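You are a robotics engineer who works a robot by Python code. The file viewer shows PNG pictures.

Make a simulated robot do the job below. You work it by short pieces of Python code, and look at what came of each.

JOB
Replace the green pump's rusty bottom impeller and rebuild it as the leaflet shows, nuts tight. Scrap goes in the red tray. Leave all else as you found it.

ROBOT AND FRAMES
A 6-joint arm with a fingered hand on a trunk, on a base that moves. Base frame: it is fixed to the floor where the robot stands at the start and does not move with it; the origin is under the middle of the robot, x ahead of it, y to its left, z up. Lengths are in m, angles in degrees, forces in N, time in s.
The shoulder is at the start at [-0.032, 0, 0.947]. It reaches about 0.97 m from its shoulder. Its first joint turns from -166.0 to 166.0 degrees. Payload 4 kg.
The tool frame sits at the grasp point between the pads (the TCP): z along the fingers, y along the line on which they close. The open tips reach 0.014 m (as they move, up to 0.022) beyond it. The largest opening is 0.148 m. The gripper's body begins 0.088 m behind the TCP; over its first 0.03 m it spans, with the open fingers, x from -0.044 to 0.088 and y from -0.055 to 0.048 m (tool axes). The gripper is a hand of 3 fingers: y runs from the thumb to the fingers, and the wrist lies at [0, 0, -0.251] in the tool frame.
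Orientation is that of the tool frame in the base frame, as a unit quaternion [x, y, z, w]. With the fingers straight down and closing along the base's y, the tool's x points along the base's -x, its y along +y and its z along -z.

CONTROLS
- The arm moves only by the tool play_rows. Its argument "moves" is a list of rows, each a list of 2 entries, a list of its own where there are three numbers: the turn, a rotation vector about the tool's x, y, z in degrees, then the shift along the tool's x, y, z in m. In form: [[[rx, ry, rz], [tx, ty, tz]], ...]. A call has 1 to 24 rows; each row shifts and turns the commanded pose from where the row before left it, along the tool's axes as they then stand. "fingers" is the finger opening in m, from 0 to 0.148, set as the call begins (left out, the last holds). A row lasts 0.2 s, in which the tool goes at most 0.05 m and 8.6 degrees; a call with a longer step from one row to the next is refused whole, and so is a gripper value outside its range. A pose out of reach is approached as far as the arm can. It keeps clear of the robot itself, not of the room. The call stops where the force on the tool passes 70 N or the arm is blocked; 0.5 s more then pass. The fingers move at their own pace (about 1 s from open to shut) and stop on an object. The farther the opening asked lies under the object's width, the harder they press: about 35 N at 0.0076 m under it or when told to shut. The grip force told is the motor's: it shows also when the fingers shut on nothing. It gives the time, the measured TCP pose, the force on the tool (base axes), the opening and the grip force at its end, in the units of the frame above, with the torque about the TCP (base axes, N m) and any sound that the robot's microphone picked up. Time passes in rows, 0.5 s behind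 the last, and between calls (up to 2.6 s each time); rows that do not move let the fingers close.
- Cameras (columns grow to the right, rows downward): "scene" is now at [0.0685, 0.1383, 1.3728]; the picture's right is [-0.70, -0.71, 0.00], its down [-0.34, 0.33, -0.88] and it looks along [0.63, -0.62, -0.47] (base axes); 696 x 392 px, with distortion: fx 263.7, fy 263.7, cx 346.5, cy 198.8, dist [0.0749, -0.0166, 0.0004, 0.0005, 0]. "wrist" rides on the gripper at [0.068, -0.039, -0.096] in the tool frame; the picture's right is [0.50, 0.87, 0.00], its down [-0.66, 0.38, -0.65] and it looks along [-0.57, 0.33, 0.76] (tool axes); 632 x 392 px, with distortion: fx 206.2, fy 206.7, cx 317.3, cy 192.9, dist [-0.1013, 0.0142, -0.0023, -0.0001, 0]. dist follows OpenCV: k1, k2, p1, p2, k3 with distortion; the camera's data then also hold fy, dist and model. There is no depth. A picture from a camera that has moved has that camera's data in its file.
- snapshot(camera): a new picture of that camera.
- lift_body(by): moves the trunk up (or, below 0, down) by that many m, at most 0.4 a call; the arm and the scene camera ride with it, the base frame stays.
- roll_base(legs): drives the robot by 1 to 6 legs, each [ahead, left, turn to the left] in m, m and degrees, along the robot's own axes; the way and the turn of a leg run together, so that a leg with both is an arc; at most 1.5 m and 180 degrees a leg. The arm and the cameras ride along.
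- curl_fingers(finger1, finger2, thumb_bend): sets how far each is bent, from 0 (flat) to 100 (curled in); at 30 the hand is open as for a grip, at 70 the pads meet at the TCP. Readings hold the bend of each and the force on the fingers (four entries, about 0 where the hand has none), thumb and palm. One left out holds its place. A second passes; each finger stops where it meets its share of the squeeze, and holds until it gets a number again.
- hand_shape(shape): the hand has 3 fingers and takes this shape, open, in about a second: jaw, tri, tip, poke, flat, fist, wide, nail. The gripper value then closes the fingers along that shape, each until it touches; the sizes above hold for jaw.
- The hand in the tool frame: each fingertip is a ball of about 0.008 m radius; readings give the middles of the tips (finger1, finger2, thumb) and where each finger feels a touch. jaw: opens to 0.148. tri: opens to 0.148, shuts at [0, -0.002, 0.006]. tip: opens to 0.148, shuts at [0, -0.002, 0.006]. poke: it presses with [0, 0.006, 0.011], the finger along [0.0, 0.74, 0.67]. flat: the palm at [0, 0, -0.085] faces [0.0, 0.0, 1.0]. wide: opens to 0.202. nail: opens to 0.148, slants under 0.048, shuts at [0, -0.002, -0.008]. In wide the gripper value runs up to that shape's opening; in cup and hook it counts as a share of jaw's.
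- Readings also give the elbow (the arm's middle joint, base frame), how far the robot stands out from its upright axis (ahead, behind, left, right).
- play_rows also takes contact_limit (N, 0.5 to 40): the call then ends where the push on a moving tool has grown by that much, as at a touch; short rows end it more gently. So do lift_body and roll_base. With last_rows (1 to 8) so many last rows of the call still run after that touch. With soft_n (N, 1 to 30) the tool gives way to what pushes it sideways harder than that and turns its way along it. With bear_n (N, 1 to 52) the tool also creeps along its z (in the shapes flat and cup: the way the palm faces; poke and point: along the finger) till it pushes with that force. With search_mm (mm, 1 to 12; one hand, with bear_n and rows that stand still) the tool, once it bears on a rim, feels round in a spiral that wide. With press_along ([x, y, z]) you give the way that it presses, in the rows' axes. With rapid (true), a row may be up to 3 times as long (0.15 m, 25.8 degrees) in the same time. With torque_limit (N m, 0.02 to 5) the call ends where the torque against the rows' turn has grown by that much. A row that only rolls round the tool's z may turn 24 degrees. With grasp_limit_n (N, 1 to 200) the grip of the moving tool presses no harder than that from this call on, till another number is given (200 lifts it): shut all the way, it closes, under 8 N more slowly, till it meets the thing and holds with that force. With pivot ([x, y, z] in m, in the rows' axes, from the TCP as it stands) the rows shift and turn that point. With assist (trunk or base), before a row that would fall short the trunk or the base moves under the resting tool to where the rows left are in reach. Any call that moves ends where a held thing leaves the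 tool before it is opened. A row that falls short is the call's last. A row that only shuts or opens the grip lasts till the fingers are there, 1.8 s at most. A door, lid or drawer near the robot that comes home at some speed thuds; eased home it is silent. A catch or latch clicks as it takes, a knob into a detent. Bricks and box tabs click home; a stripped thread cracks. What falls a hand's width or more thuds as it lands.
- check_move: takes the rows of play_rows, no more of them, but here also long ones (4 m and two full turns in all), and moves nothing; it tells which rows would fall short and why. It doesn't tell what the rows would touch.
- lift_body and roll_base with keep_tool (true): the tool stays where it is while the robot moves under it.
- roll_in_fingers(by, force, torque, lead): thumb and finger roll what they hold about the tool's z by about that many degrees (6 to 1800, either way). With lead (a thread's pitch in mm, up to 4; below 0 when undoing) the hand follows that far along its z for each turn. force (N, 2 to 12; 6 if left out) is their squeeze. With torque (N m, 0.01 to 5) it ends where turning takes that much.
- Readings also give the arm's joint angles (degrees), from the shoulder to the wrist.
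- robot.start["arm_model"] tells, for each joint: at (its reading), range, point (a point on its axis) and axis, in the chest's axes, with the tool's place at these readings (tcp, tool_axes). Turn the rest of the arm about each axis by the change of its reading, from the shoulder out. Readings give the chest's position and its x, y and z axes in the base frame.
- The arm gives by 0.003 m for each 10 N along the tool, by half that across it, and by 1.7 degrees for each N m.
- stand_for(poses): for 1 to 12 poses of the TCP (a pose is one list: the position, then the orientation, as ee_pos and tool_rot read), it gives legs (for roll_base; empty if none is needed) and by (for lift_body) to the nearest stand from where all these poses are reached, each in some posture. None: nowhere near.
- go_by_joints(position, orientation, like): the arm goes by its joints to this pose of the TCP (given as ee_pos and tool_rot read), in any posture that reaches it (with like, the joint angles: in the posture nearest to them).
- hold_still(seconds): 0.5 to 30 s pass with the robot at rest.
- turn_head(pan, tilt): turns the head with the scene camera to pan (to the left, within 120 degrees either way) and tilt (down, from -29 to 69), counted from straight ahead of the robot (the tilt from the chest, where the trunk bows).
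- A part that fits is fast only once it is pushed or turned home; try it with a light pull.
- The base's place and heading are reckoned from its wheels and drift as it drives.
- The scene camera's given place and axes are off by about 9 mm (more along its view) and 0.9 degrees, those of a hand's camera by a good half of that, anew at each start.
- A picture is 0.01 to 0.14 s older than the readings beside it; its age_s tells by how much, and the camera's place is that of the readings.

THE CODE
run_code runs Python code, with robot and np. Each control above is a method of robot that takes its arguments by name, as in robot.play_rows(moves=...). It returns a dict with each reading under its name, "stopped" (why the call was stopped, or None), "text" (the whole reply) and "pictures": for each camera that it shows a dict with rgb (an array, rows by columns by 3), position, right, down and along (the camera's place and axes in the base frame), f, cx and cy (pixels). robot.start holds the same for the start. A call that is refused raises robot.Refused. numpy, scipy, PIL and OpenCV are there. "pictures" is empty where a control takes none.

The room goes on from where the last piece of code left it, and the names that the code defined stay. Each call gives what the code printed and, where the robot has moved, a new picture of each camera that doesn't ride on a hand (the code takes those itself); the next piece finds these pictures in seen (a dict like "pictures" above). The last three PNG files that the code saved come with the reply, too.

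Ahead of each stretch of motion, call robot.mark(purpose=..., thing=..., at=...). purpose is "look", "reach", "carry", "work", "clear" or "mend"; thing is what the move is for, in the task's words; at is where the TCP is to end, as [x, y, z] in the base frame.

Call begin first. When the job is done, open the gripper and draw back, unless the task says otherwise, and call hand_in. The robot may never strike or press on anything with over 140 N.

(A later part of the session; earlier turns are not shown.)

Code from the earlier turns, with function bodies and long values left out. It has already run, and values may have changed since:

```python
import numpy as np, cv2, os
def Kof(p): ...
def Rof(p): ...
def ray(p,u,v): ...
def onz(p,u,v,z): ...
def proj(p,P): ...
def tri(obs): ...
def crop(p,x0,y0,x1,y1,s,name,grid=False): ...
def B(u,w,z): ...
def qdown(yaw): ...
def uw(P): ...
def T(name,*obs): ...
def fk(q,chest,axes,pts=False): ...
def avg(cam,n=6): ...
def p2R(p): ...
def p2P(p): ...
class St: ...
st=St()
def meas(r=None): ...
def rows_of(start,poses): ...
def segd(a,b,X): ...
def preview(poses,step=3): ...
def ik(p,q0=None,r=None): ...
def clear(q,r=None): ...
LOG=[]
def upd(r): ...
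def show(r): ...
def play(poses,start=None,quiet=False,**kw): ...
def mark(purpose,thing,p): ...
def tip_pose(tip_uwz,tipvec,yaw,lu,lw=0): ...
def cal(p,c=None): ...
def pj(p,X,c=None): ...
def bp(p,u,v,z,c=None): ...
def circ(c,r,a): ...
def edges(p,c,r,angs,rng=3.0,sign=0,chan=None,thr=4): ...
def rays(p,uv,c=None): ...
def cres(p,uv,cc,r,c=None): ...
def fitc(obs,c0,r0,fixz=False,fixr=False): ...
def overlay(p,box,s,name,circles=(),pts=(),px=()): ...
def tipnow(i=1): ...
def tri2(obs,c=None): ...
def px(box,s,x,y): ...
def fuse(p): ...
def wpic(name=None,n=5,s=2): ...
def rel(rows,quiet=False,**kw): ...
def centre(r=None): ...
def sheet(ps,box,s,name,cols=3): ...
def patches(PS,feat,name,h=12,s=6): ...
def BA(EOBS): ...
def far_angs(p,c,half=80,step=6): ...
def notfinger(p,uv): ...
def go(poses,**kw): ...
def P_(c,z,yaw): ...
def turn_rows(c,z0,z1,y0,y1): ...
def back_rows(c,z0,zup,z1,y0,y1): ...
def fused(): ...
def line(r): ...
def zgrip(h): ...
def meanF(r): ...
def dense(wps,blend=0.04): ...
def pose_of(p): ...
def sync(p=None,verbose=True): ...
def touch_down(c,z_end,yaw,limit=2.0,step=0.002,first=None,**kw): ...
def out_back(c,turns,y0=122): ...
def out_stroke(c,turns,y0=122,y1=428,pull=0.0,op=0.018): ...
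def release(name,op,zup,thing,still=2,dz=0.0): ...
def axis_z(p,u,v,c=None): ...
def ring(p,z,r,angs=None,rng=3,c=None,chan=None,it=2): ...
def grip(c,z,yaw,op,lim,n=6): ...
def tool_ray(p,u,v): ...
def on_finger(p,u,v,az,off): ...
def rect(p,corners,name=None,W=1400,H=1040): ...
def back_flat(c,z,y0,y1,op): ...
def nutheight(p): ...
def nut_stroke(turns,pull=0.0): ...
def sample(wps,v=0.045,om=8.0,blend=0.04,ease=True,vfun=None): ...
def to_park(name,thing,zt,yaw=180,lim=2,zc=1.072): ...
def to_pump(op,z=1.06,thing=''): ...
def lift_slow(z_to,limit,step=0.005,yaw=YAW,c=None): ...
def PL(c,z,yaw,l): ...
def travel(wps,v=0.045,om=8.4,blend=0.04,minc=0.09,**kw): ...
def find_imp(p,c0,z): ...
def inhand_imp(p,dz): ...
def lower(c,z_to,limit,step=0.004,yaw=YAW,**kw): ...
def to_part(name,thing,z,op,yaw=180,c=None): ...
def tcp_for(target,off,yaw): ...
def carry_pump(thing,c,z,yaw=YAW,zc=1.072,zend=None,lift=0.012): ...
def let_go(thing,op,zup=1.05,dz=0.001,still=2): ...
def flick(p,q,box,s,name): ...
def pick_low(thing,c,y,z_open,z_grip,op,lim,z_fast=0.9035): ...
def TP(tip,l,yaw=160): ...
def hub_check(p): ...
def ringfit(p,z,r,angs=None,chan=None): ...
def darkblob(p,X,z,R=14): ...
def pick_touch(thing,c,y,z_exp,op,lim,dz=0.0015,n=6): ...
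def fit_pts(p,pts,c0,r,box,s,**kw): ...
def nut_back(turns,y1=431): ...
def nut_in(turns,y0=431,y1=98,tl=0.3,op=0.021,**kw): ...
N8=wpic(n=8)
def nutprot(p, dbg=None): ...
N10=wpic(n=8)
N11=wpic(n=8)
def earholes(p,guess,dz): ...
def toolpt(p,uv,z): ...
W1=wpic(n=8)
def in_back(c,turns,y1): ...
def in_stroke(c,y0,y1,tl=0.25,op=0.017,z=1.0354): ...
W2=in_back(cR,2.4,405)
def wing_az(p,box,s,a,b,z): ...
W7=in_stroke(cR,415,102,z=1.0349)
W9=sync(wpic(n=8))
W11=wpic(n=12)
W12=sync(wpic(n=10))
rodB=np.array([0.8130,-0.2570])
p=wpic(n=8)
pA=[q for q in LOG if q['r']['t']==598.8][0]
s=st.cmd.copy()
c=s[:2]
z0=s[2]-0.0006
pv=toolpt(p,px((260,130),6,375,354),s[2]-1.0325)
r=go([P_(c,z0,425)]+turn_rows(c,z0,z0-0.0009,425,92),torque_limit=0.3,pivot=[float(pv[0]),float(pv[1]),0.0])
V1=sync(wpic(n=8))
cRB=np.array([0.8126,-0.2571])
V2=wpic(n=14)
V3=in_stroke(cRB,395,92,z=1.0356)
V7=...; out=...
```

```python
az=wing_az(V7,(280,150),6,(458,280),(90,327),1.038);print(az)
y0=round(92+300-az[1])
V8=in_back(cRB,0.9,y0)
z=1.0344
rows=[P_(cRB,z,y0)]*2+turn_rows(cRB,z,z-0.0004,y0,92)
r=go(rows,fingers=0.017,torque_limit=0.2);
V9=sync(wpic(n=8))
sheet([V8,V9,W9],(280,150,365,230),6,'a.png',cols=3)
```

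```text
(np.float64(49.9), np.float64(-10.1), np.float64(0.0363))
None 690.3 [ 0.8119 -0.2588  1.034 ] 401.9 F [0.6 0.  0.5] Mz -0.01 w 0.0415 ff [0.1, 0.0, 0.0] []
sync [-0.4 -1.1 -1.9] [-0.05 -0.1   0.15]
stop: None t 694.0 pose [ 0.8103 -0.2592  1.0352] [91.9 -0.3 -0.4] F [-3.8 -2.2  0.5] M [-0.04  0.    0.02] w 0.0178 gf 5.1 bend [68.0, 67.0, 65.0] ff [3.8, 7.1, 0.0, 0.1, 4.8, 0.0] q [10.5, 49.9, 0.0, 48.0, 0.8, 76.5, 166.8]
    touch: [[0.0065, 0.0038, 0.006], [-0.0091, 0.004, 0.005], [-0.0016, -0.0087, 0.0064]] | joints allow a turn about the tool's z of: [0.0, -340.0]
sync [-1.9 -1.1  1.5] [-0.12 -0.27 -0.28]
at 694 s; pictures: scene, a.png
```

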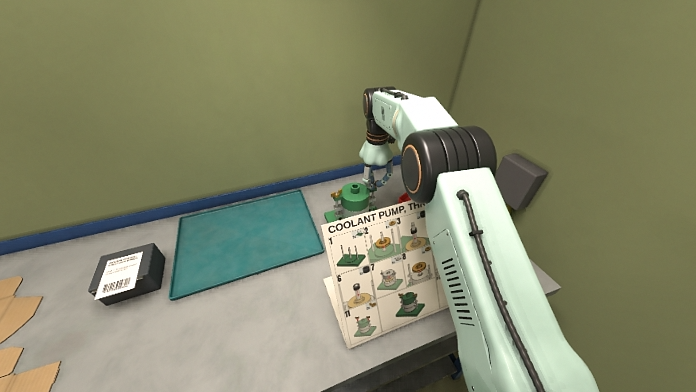

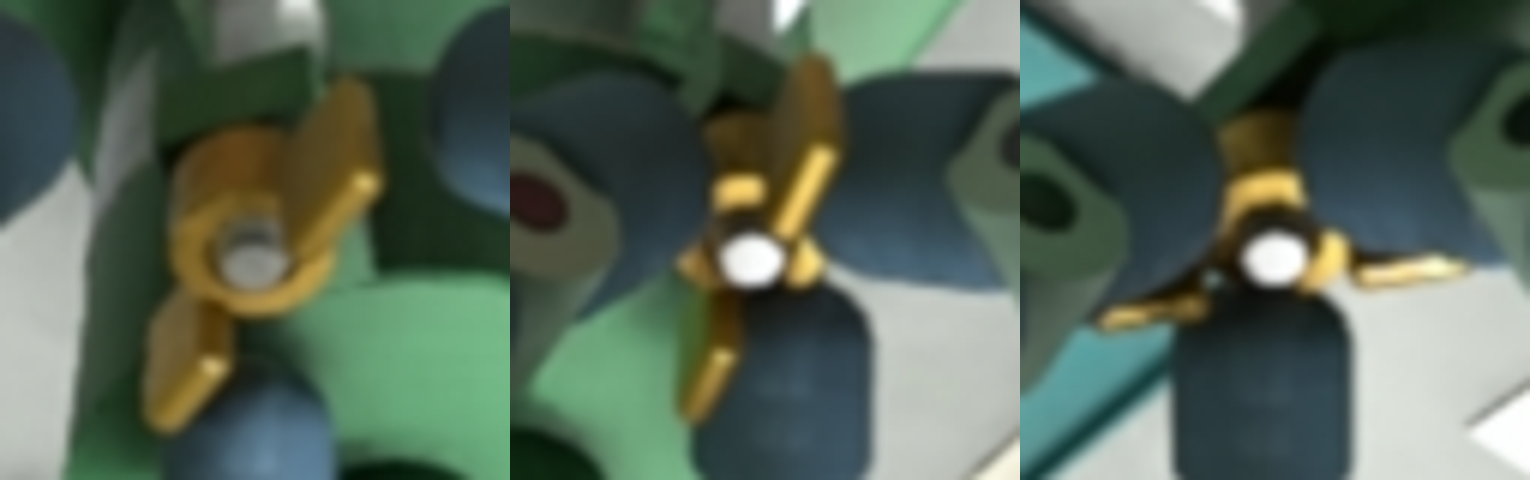

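```python
for nm,q in [('N8',N8),('N10',N10),('N11',N11),('W9',W9),('W11',W11),('W12',W12),('V3',V3),('V9',V9),('L11',LOG[11]),('L15',LOG[15])]:
    T_=np.array(q['r']['fingertips']);print(nm,q['r']['wrist_torque'][2],'r',np.round(np.hypot(T_[:,0],T_[:,1])*1000,1),'az',np.round(np.degrees(np.arctan2(T_[:,1],T_[:,0]))),'z',np.round(T_[:,2]*1000,1),q['r']['finger forces'],q['r']['grip_width'])
print(wing_az(V9,(280,150),6,(313,148),(180,418),1.037))
for w in sorted({(q['r']['grip_width'],round(centre(q['r'])[1],4),round(float(np.mean(np.array(q['r']['fingertips'])[:,2])),4)) for q in LOG if q['r']['gripper_force']<0.3 and q['r']['grip_width']<0.047}): print(w,end=' ')
crop(V9,0,0,632,392,2.4,'a.png')
```

```text
N8 0.1 r [19.1 20.5 18.7] az [ 32. 146. -89.] z [4.  4.5 4.2] [21.0, 19.5, 0.1, 0.0, 19.3, 0.0] 0.0299
N10 0.51 r [19.1 19.8 19.1] az [ 30. 147. -90.] z [5.1 4.9 5. ] [23.1, 25.2, 0.0, 0.0, 23.7, 0.1] 0.0278
N11 0.7 r [20.1 19.8 19.1] az [ 30. 147. -90.] z [5.4 4.9 5. ] [25.8, 25.5, 0.0, 0.0, 25.8, 0.1] 0.0279
W9 0.08 r [14.6 14.2 13.9] az [ 18. 150. -87.] z [5.6 3.8 4.1] [6.0, 3.6, 0.0, 0.0, 1.1, 0.1] 0.0187
W11 0.06 r [10.7 14.2  4.8] az [ 27. 174. -91.] z [ 2.9  4.4 -1.1] [20.0, 20.0, 0.0, 0.1, 26.8, 0.0] 0.0184
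W12 0.02 r [13.3 15.1  5.8] az [ 23. 172. -93.] z [ 4.3  4.1 -0.9] [2.5, 3.8, 0.0, 0.0, 7.7, 0.0] 0.0189
V3 0.05 r [23.3 14.6 15.2] az [ 26. 145. -88.] z [5.9 4.2 2.9] [10.0, 5.2, 0.0, 0.0, 4.1, 0.1] 0.0244
V9 0.02 r [13.4 14.4 13.5] az [ 27. 139. -92.] z [3.9 5.1 4. ] [3.8, 7.1, 0.0, 0.1, 4.8, 0.0] 0.0178
L11 -0.05 r [13.8 14.3 11.9] az [ 27. 149. -90.] z [6.  4.3 5.1] [13.3, 10.1, 0.0, 0.1, 13.3, 0.0] 0.0128
L15 -0.11 r [ 9.6 14.7 12.7] az [ 21. 154. -89.] z [2.8 4.8 4.7] [3.8, 3.8, 0.0, 0.0, 7.1, 0.1] 0.0134
(np.float64(-10.4), np.float64(-10.4), np.float64(0.0374))
(0.0189, 0.0146, 0.0025) (0.0189, 0.0152, 0.0047) (0.0301, 0.0202, 0.0048) (0.0302, 0.0226, 0.0057) (0.0316, 0.0234, 0.006) (0.0317, 0.024, 0.0057) (0.0343, 0.0249, 0.0058) (0.0348, 0.0258, 0.0061) (0.0349, 0.0253, 0.0057) (0.0352, 0.0257, 0.0059) (0.0352, 0.0258, 0.0061) (0.0353, 0.0265, 0.006) (0.0354, 0.0253, 0.0057) (0.0354, 0.0261, 0.0064) (0.0355, 0.0229, 0.0042) (0.0355, 0.026, 0.0057) (0.0359, 0.0261, 0.0053) (0.0361, 0.0253, 0.0059) (0.0362, 0.0261, 0.0062) (0.0364, 0.0254, 0.0055) (0.0365, 0.0254, 0.0058) (0.0365, 0.0263, 0.0058) (0.0365, 0.0263, 0.0061) (0.037, 0.0264, 0.006) (0.0372, 0.0265, 0.0057) (0.0373, 0.026, 0.006) (0.0374, 0.0269, 0.0061) (0.0377, 0.0264, 0.0056) (0.0377, 0.0272, 0.0063) (0.0378, 0.0265, 0.006) (0.0379, 0.0266, 0.0058) (0.0381, 0.0266, 0.0061) (0.0382, 0.0263, 0.0052) (0.0382, 0.0273, 0.0063) (0.0385, 0.0271, 0.0063) (0.0393, 0.0277, 0.0059) (0.0395, 0.0279, 0.0057) (0.0397, 0.0267, 0.0051) (0.0397, 0.0282, 0.006) (0.0398, 0.0278, 0.0062) (0.0398, 0.0279, 0.0061) (0.04, 0.0273, 0.0055) (0.0401, 0.0279, 0.0056) (0.0401, 0.0282, 0.0063) (0.0401, 0.0283, 0.0057) (0.0402, 0.0278, 0.0062) (0.0404, 0.0279, 0.0056) (0.0405, 0.0277, 0.0055) (0.0406, 0.028, 0.0056) (0.0407, 0.0275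, 0.0059) (0.0407, 0.0277, 0.0065) (0.0407, 0.0279, 0.0058) (0.0407, 0.0284, 0.0058) (0.0407, 0.0293, 0.0057) (0.0408, 0.0278, 0.005) (0.0412, 0.0279, 0.0059) (0.0414, 0.0278, 0.0053) (0.0415, 0.0287, 0.0058) (0.0416, 0.0293, 0.0057) (0.0437, 0.0291, 0.0054) (0.0442, 0.0299, 0.0061) (0.045, 0.0304, 0.0059) (0.0463, 0.0312, 0.0059)
at 694 s; pictures: a.png
```

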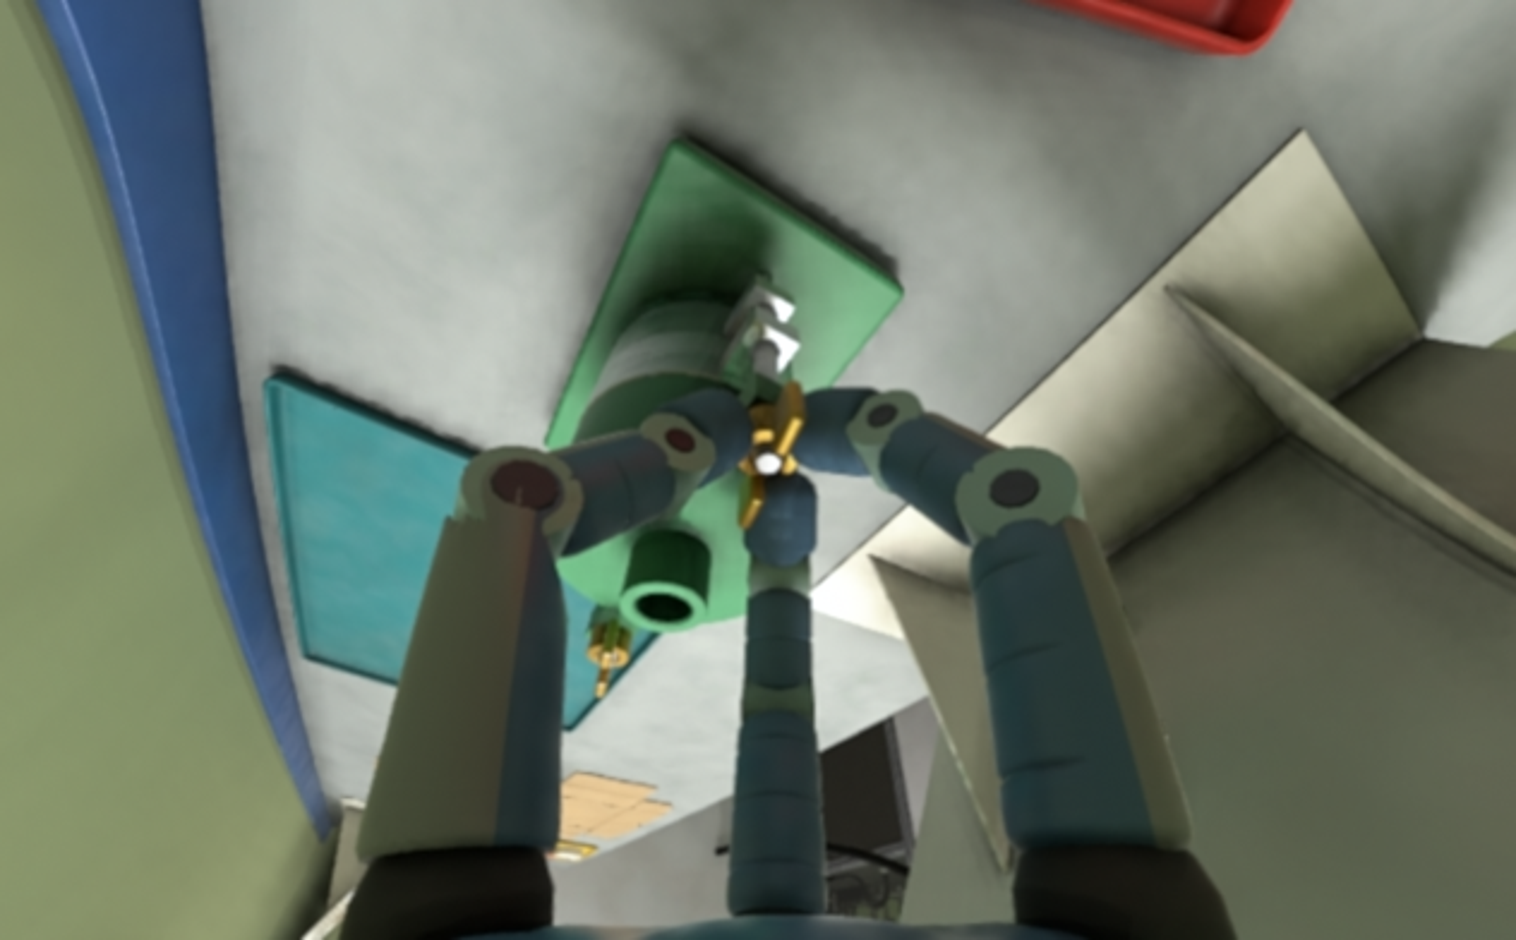

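```python
y0=222
s=st.cmd;r=go(back_rows(cRB,s[2],1.057,1.0338,s[3],y0),fingers=0.036,quiet=True);line(r);V10=sync(wpic(n=8))
print(np.round(st.cmd,4))
crop(V10,270,140,375,240,8,'a.png')
```

```text
None 696.6 [ 0.8151 -0.2568  1.0329] 222.3 F [ 0.4 -0.2  1.2] Mz 0.0 w 0.0359 ff [0.0, 0.2, 0.2] []
sync [ 3.  -0.2 -0.3] [ 0.29  0.29 -0.03]
[  0.8156  -0.2573   1.0335 222.2919   0.2904  -0.0289]
at 697 s; pictures: scene, a.png
```

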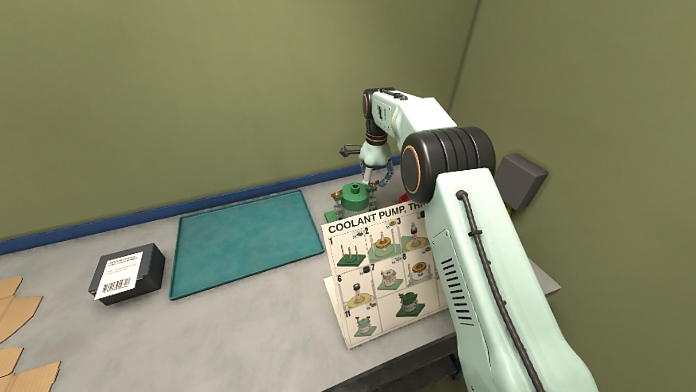

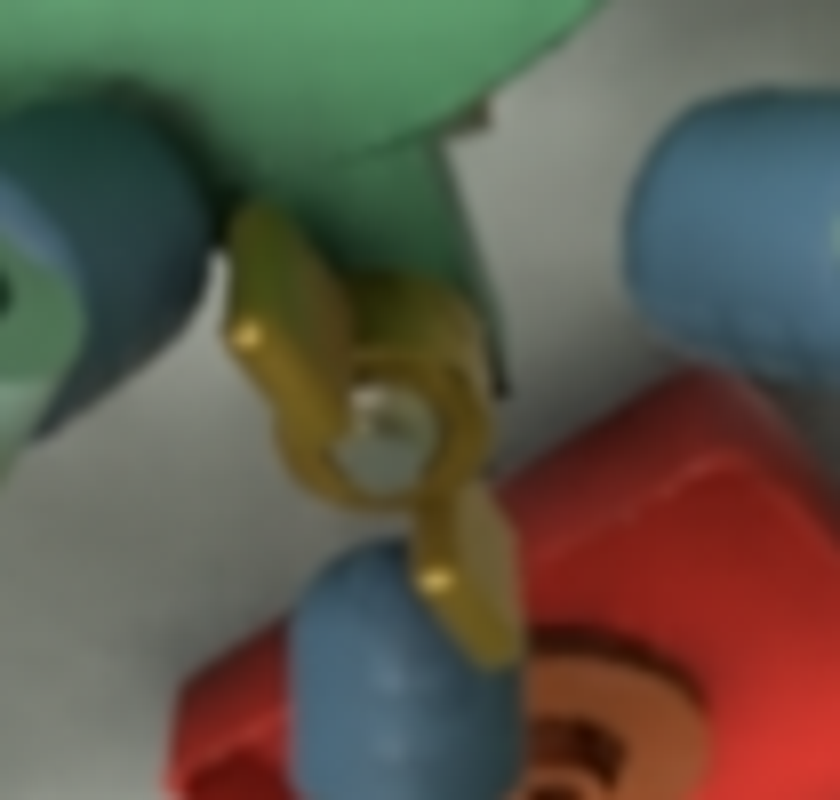

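```python
rod=bp(V10,*px((270,140),8,385,460),1.0325);print(np.round(rod,4))
pv=np.array([0.0010,0.0006]);c=tcp_for(rod[:2],pv,222);z=1.0315
mark('work','wing nut',P_(c,z,150))
rows=[P_(c,1.033,222),P_(c,1.032,222),P_(c,z,222)]+[P_(c,z,y) for y in np.arange(216,95,-6)]
r=go(rows,fingers=0.013,grasp_limit_n=14,torque_limit=0.3,pivot=[0.001,0.0006,0.0]);
print(r['fingertips'])
V11=sync(wpic(n=8))
crop(V11,240,110,400,270,6,'a.png')
```

```text
[ 0.8128 -0.2583  1.0325]
stop: None t 701.8 pose [ 0.8116 -0.2546  1.0321] [96.2 -0.1 -0.1] F [-1.6  3.6  0.5] M [-0.    0.01  0.17] w 0.0191 gf 14.0 bend [68.0, 70.0, 66.0] ff [12.4, 5.7, 0.0, 0.0, 13.0, 0.0] q [10.3, 49.8, 0.0, 48.9, 1.1, 75.6, 162.6]
    touch: [[0.0106, 0.0044, 0.004], [-0.0048, 0.0052, 0.0025], [0.0034, -0.0101, 0.0046]] | joints allow a turn about the tool's z of: [10.0, -330.0]
[[0.0128, 0.0061, 0.0037], [-0.0078, 0.0058, 0.0023], [0.0001, -0.0118, 0.0025]]
sync [ 0.5  3.8 -0. ] [ 0.15 -0.09 -0.03]
at 702 s; pictures: scene, a.png
```

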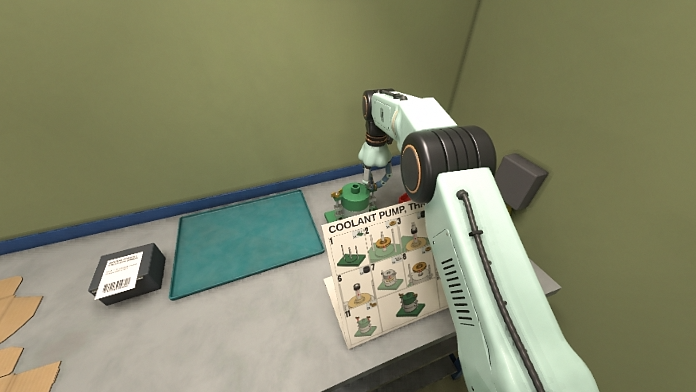

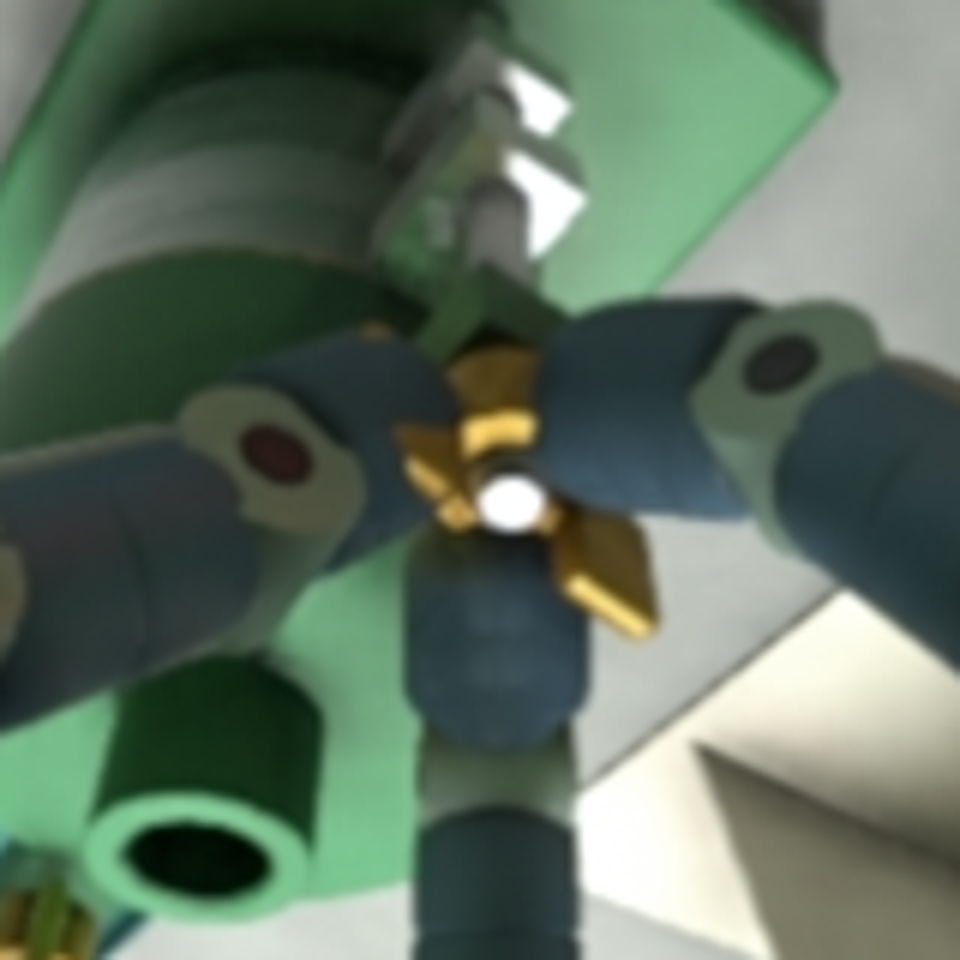

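```python
print(wing_az(V11,(240,110),6,(568,585),(650,630),1.0365))
s=st.cmd.copy();rod=bp(V11,*px((240,110),6,511,502),1.0325);print(np.round(rod,4),np.round(s,4))
rows=[]
for d in (2,4,6,6,6):
    q=s.copy();q[3]-=d;rows.append(q)
r=go(rows,torque_limit=0.25);print(r['fingertips'])
V12=sync(wpic(n=8))
sheet([V11,V12],(270,140,375,240),7,'a.png',cols=2)
```

```text
(np.float64(-83.7), np.float64(-23.7), np.float64(0.0107))
[ 0.8125 -0.258   1.0325] [ 0.8121 -0.2547  1.0315 96.1496 -0.0851 -0.0311]
stop: None t 702.9 pose [ 0.8116 -0.2541  1.0326] [90.2  0.2  0. ] F [-1.1  3.4 -0.1] M [0.02 0.02 0.15] w 0.0165 gf 13.8 bend [68.0, 71.0, 66.0] ff [11.1, 6.0, 0.0, 0.0, 10.7, 0.1] q [10.3, 49.7, 0.0, 49.0, 1.2, 75.5, 168.6]
    mean force: [0.82, 3.32, -0.19] | touch: [[0.0114, 0.0039, 0.0054], [-0.0037, 0.0037, 0.0055], [0.0048, -0.014, 0.0085]] | joints allow a turn about the tool's z of: [0.0, -340.0]
[[0.0114, 0.0059, 0.0042], [-0.007, 0.0045, 0.0025], [-0.0004, -0.0105, 0.003]]
sync [-0.4  1.6  0.5] [0.02 0.14 0.11]
at 703 s; pictures: scene, a.png
```

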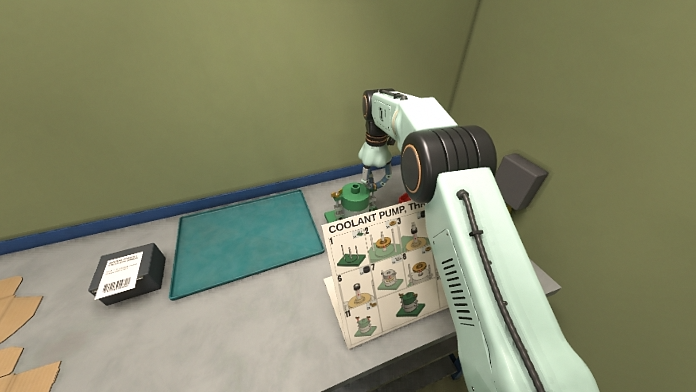

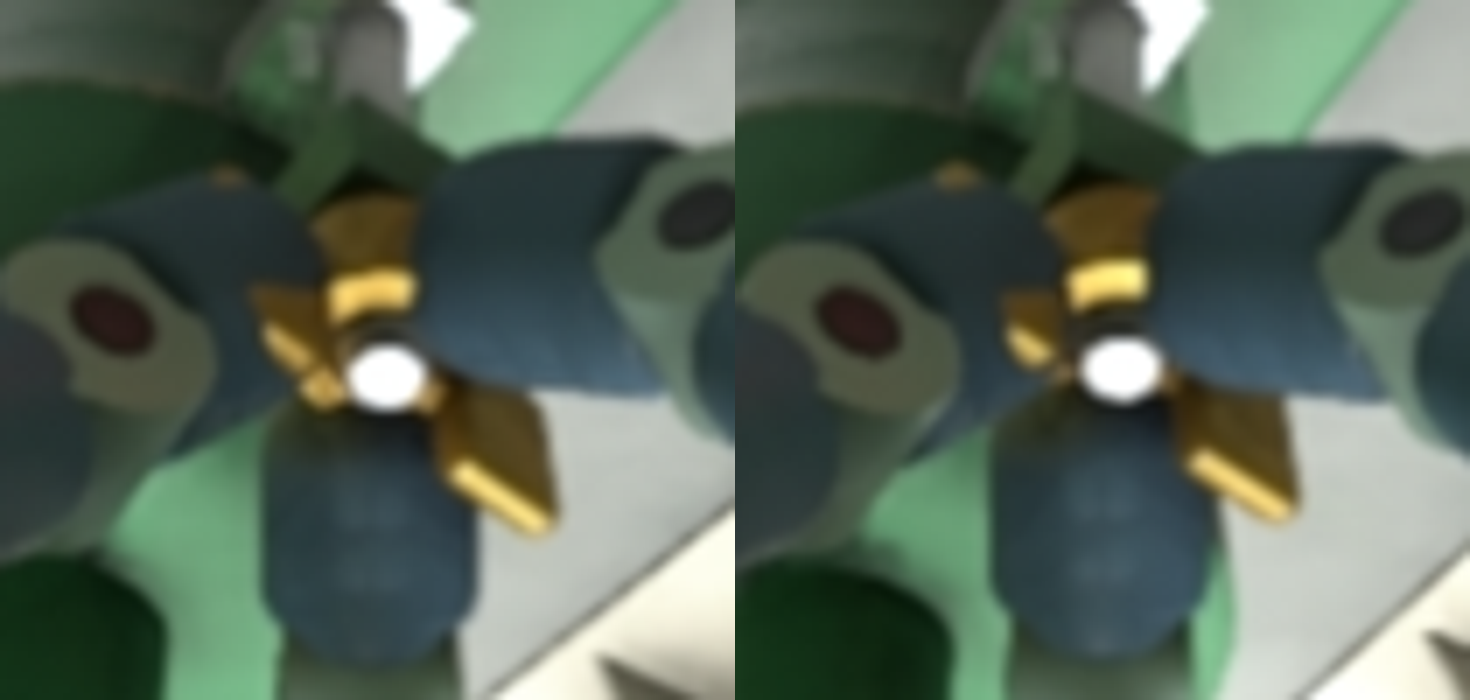

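```python
print(wing_az(V12,(270,140),7,(1187-735,455),(1293-735,515),1.0365))
rodB2=np.array([0.8126,-0.2577]);M=np.array([0.0087,-0.0050])
yS=286;cT=tcp_for(rodB2,M,yS);c0=st.cmd[:2].copy();z=st.cmd[2]
mark('work','wing nut',P_(cT,1.036,yS))
rows=[P_(c0,z+0.0005,98),P_(c0,z+0.005,106),P_(c0,1.048,112),P_(c0,1.057,124)]+[P_(c0,1.057,y) for y in np.linspace(124,yS-10,8)[1:]]+[P_((c0+cT)/2,1.057,yS-3),P_(cT,1.055,yS),P_(cT,1.053,yS)]
r=go(rows,fingers=0.034,quiet=True);line(r)
V13=sync(wpic(n=10));print(np.round(st.cmd,4))
crop(V13,270,110,400,240,7,'a.png')
```

```text
(np.float64(-83.3), np.float64(-23.3), np.float64(0.012))
Traceback (most recent call last):
  File "code191", line 6, in <module>
    r=go(rows,fingers=0.034,quiet=True);line(r)
  File "code35", line 4, in go
    def go(poses,**kw): return play(poses,st.cmd,**kw)
                               ~~~~^^^^^^^^^^^^^^^^^^^
  File "code13", line 14, in play
    r=upd(robot.play_rows(moves=rows,**kw));st.cmd=np.array(poses[-1],float)
          ~~~~~~~~~~~~~~~^^^^^^^^^^^^^^^^^
Refused: row 4 steps farther than a row can; nothing moved
at 703 s; pictures: scene
```

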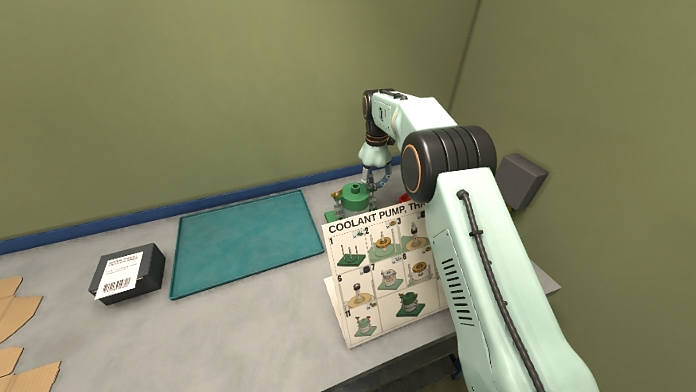

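```python
yS=283;cT=tcp_for(rodB2,M,yS)
mark('work','wing nut',P_(cT,1.036,yS))
rows=[P_(c0,z+0.0005,98),P_(c0,z+0.005,106),P_(c0,1.048,112),P_(c0,1.057,120)]+[P_(c0,1.057,y) for y in np.linspace(120,yS-10,8)[1:]]+[P_((c0+cT)/2,1.057,yS-3),P_(cT,1.055,yS),P_(cT,1.053,yS)]
r=go(rows,fingers=0.034,quiet=True);line(r)
V13=sync(wpic(n=10));print(np.round(st.cmd,4))
crop(V13,270,110,400,240,7,'a.png')
```

```text
None 706.9 [ 0.8196 -0.2676  1.0535] 282.7 F [-0.5 -0.4 -0.6] Mz 0.02 w 0.0346 ff [0.0, 0.0, 0.0] []
sync [ 0.9 -2.5  0.3] [-0.24  0.09  0.18]
[  0.8203  -0.2675   1.0533 282.7622   0.0897   0.1846]
at 707 s; pictures: scene, a.png
```

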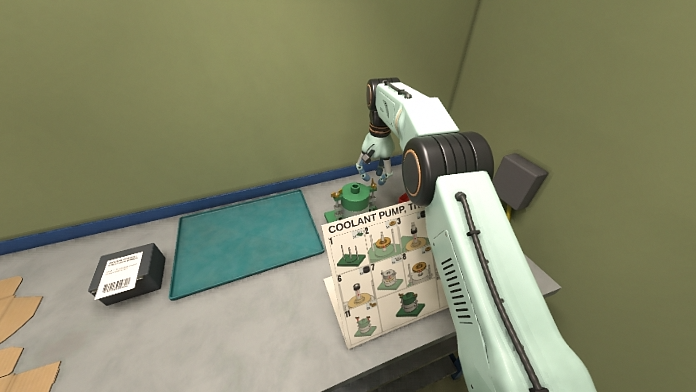

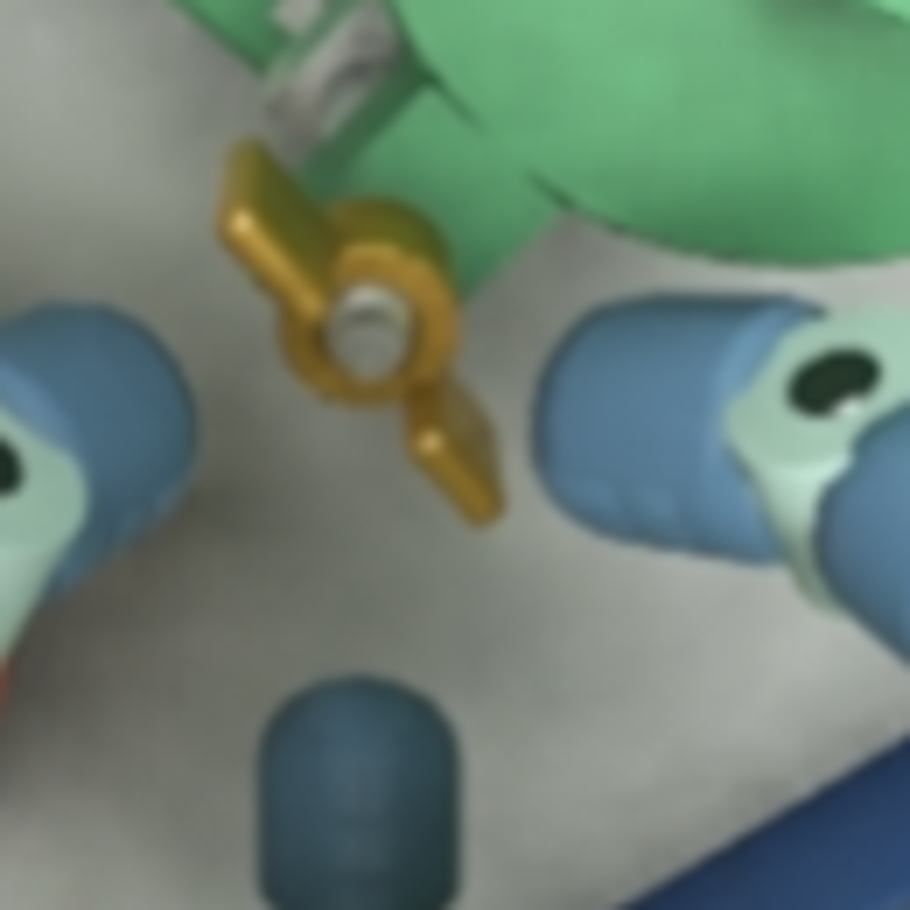

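```python
az=wing_az(V13,(270,110),7,(235,220),(490,515),1.0362);rod=bp(V13,*px((270,110),7,368,345),1.0325);print(az,np.round(rod,4))
yS=round(st.cmd[3]-(az[0]+72));cT=tcp_for(rod[:2],M,yS);print(yS,cT)
r=go([P_(cT,1.051,yS),P_(cT,1.046,yS),P_(cT,1.040,yS),P_(cT,1.0362,yS)],fingers=0.026,grasp_limit_n=30,quiet=True);line(r)
V14=sync(wpic(n=8));print(st.r['fingertips'])
rod=bp(V14,*pj(V14,np.r_[rod[:2],1.0325])[0],1.0325)
overlay(V14,(260,120,400,240),7,'a.png',pts=[rod[None],V14['P']+np.array(st.r['fingertips'])@V14['Rt'].T])
print(np.round(V14['Rt'].T@(rod-V14['P']),4))
```

```text
(np.float64(-67.1), np.float64(-7.1), np.float64(0.038)) [ 0.8121 -0.2581  1.0325]
278 [ 0.8183 -0.2661]
None 708.2 [ 0.8171 -0.2669  1.0343] 278.2 F [ 0.3 -0.4 -0.2] Mz -0.02 w 0.026 ff [0.0, 0.0, 0.1] []
sync [-0.1 -0.7 -1.5] [ 0.12 -0.05 -0.08]
[[0.0212, 0.0119, 0.0071], [-0.0179, 0.01, 0.0066], [0.0002, -0.0206, 0.0056]]
[ 0.0094 -0.0048  0.0022]
at 708 s; pictures: scene, a.png
```

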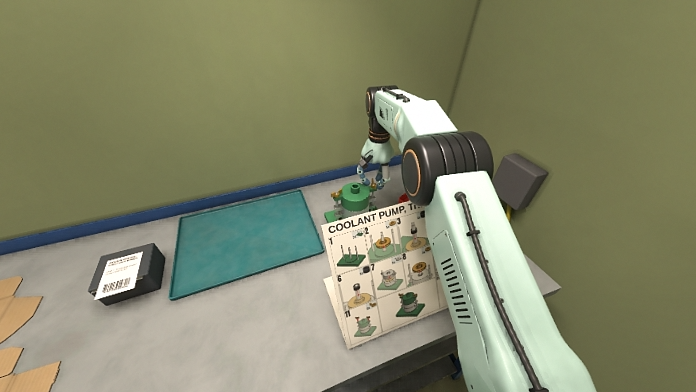

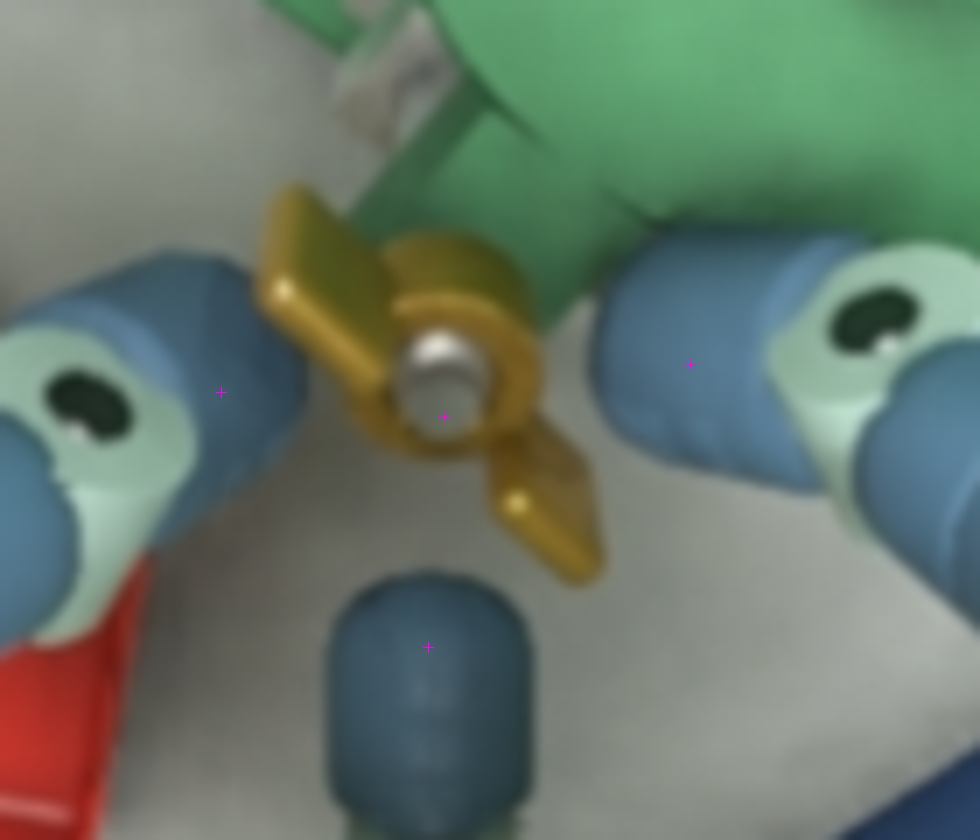

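```python
rod=bp(V14,*px((260,120),7,443,402),1.0325);print(np.round(V14['Rt'].T@(rod-V14['P']),4))
M2=np.array([0.0085,-0.0043]);y=278
def about(rod,M,y,z): return P_(tcp_for(rod[:2],M,y),z,y)
rows=[about(rod,M2,y,1.0358)]+[about(rod,M2,yy,1.0358) for yy in np.arange(y-4,y-41,-4)]
r=go(rows,fingers=0.0215,torque_limit=0.25);print(r['fingertips'])
V15=sync(wpic(n=8))
overlay(V15,(260,120,400,240),7,'a.png',pts=[V15['P']+np.array(st.r['fingertips'])@V15['Rt'].T])
```

```text
[ 0.0107 -0.0057  0.0022]
stop: None t 711.7 pose [ 0.8093 -0.2674  1.0345] [238.4  -0.2   0. ] F [-0.9 -2.3 -3.2] M [ 0.03 -0.02  0.25] w 0.0226 gf 0.1 bend [64.0, 65.0, 64.0] ff [6.6, 0.1, 0.1, 0.1, 8.9, 0.0] q [11.4, 49.9, 0.0, 47.9, 1.2, 76.6, 19.3]
    touch: [[0.0121, 0.0097, 0.0063], -, [0.0045, -0.0218, -0.0012]] | joints allow a turn about the tool's z of: [150.0, -190.0]
[[0.018, 0.0097, 0.0064], [-0.0161, 0.009, 0.0061], [-0.0001, -0.0193, 0.0061]]
sync [-0.  -1.2 -0.6] [ 0.36 -0.17  0.03]
at 712 s; pictures: scene, a.png
```

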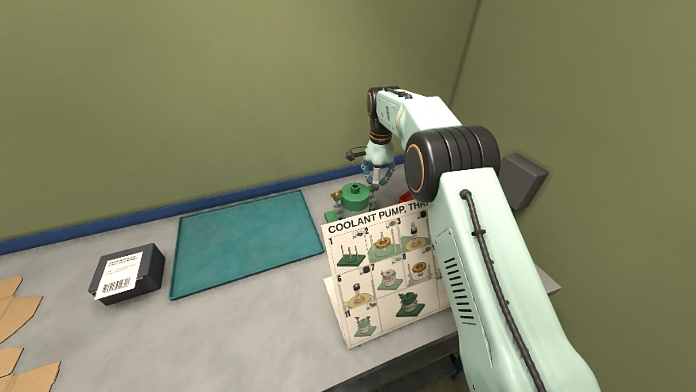

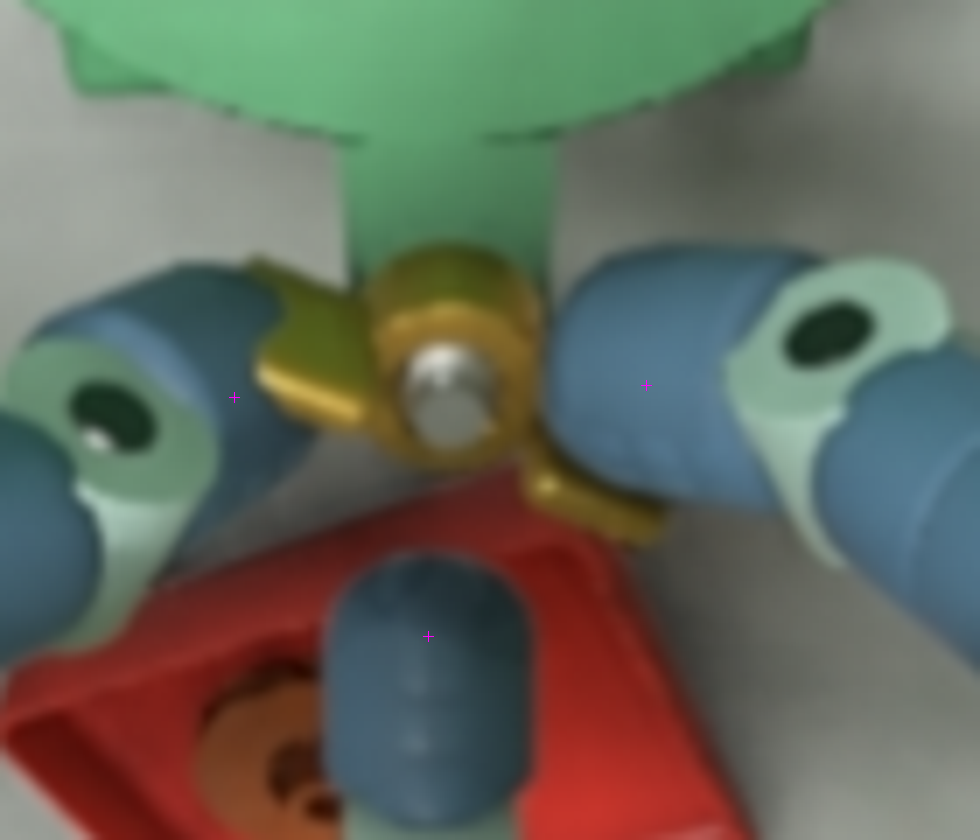

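```python
az0=wing_az(V15,(260,120),7,(262,370),(655,528),1.0362);print(az0)
rod=bp(V15,*px((260,120),7,447,413),1.0325);M3=(V15['Rt'].T@(rod-V15['P']))[:2];print(M3)
y=st.cmd[3];z=st.cmd[2]
rows=[about(rod,M3,yy,z) for yy in np.arange(y-2,y-17,-2)]
r=go(rows,torque_limit=0.13);print(r['fingertips'])
V16=sync(wpic(n=8))
overlay(V16,(260,120,400,240),7,'a.png',pts=[V16['P']+np.array(st.r['fingertips'])@V16['Rt'].T])
```

```text
(np.float64(-93.7), np.float64(26.3), np.float64(0.0353))
[ 0.0095 -0.0046]
stop: None t 713.7 pose [ 0.8073 -0.2672  1.0353] [222.5   0.2  -0.3] F [-0.1  2.2 -1.2] M [ 0.02 -0.    0.28] w 0.0211 gf 0.0 bend [63.0, 65.0, 64.0] ff [10.3, 0.0, 0.0, 0.0, 8.5, 0.0] q [11.3, 48.7, 0.0, 50.2, 1.1, 75.1, 35.3]
    touch: [[0.0121, 0.0098, 0.0053], -, [0.0053, -0.0213, 0.0075]] | joints allow a turn about the tool's z of: [130.0, -200.0]
[[0.0177, 0.0102, 0.0051], [-0.0161, 0.009, 0.0061], [-0.0001, -0.0193, 0.0061]]
sync [0.2 0.5 0.2] [ 0.13  0.17 -0.2 ]
at 714 s; pictures: scene, a.png
```

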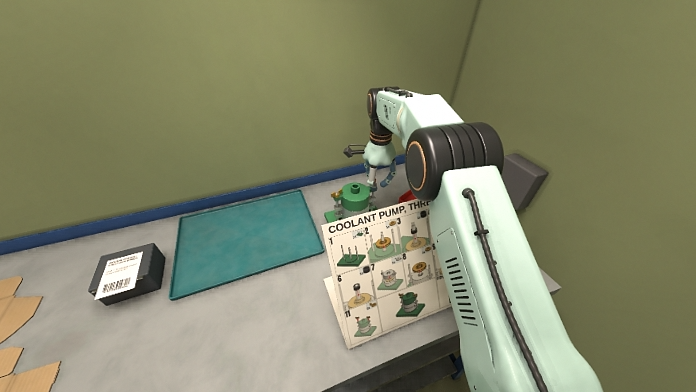

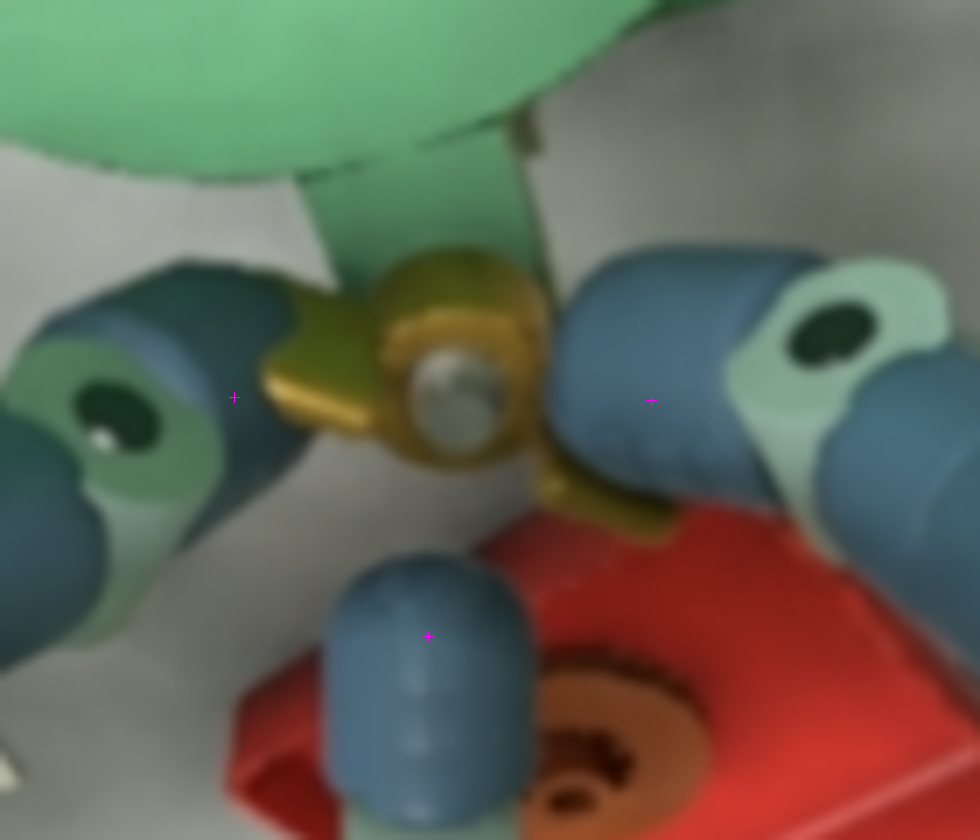

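```python
azA=wing_az(W12,(270,140),8,(555,505),(695,508),1.0365);print(azA,np.round(pose_of(W12),2))
yS=392;rodA2=np.array([0.8112,-0.1339]);cT=tcp_for(rodA2,M2,yS)
y=st.cmd[3];z=st.cmd[2]
mark('clear','wing nut',about(rod,M3,y+24,1.056))
rows=[about(rod,M3,y+8,z),about(rod,M3,y+16,z+0.002),about(rod,M3,y+20,z+0.012),about(rod,M3,y+26,1.058)]
s=rows[-1]
rest=list(sample([s,P_(s[:2]+[0,0.01],1.067,s[3]+18),P_(cT-[0,0.006],1.067,yS-14),P_(cT,1.054,yS)],v=0.04,om=8.5,blend=0.006,ease=False))
print(len(rows)+len(rest))
r=go(rows,quiet=True);line(r)
mark('reach','wing nut',P_(cT,1.036,yS))
r=go(rest,fingers=0.026,quiet=True);line(r)
X1=sync(wpic(n=10));print(np.round(st.cmd,4),st.r['fingertips'])
crop(X1,270,110,400,240,7,'a.png');crop(X1,0,0,632,392,2,'b.png')
```

```text
(np.float64(-118.5), np.float64(1.5), np.float64(0.0106)) [  0.81  -0.14   1.04 344.74  -0.08  -0.06]
21
None 715.0 [ 0.8117 -0.2667  1.0583] 248.1 F [-0.4 -0.4 -0.3] Mz 0.01 w 0.0192 ff [0.0, 0.0, 0.0] []
None 718.9 [ 0.8161 -0.1248  1.0544] 391.3 F [0.1 0.5 0.2] Mz -0.03 w 0.0251 ff [0.0, 0.0, 0.0] []
sync [0.2 1.8 0.6] [-0.69  0.19 -0.12]
[  0.8163  -0.124    1.0546 391.3137   0.1869  -0.1201] [[0.0181, 0.0099, 0.0063], [-0.0173, 0.0111, 0.0059], [0.0001, -0.0216, 0.0063]]
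at 719 s; pictures: scene, a.png, b.png
```

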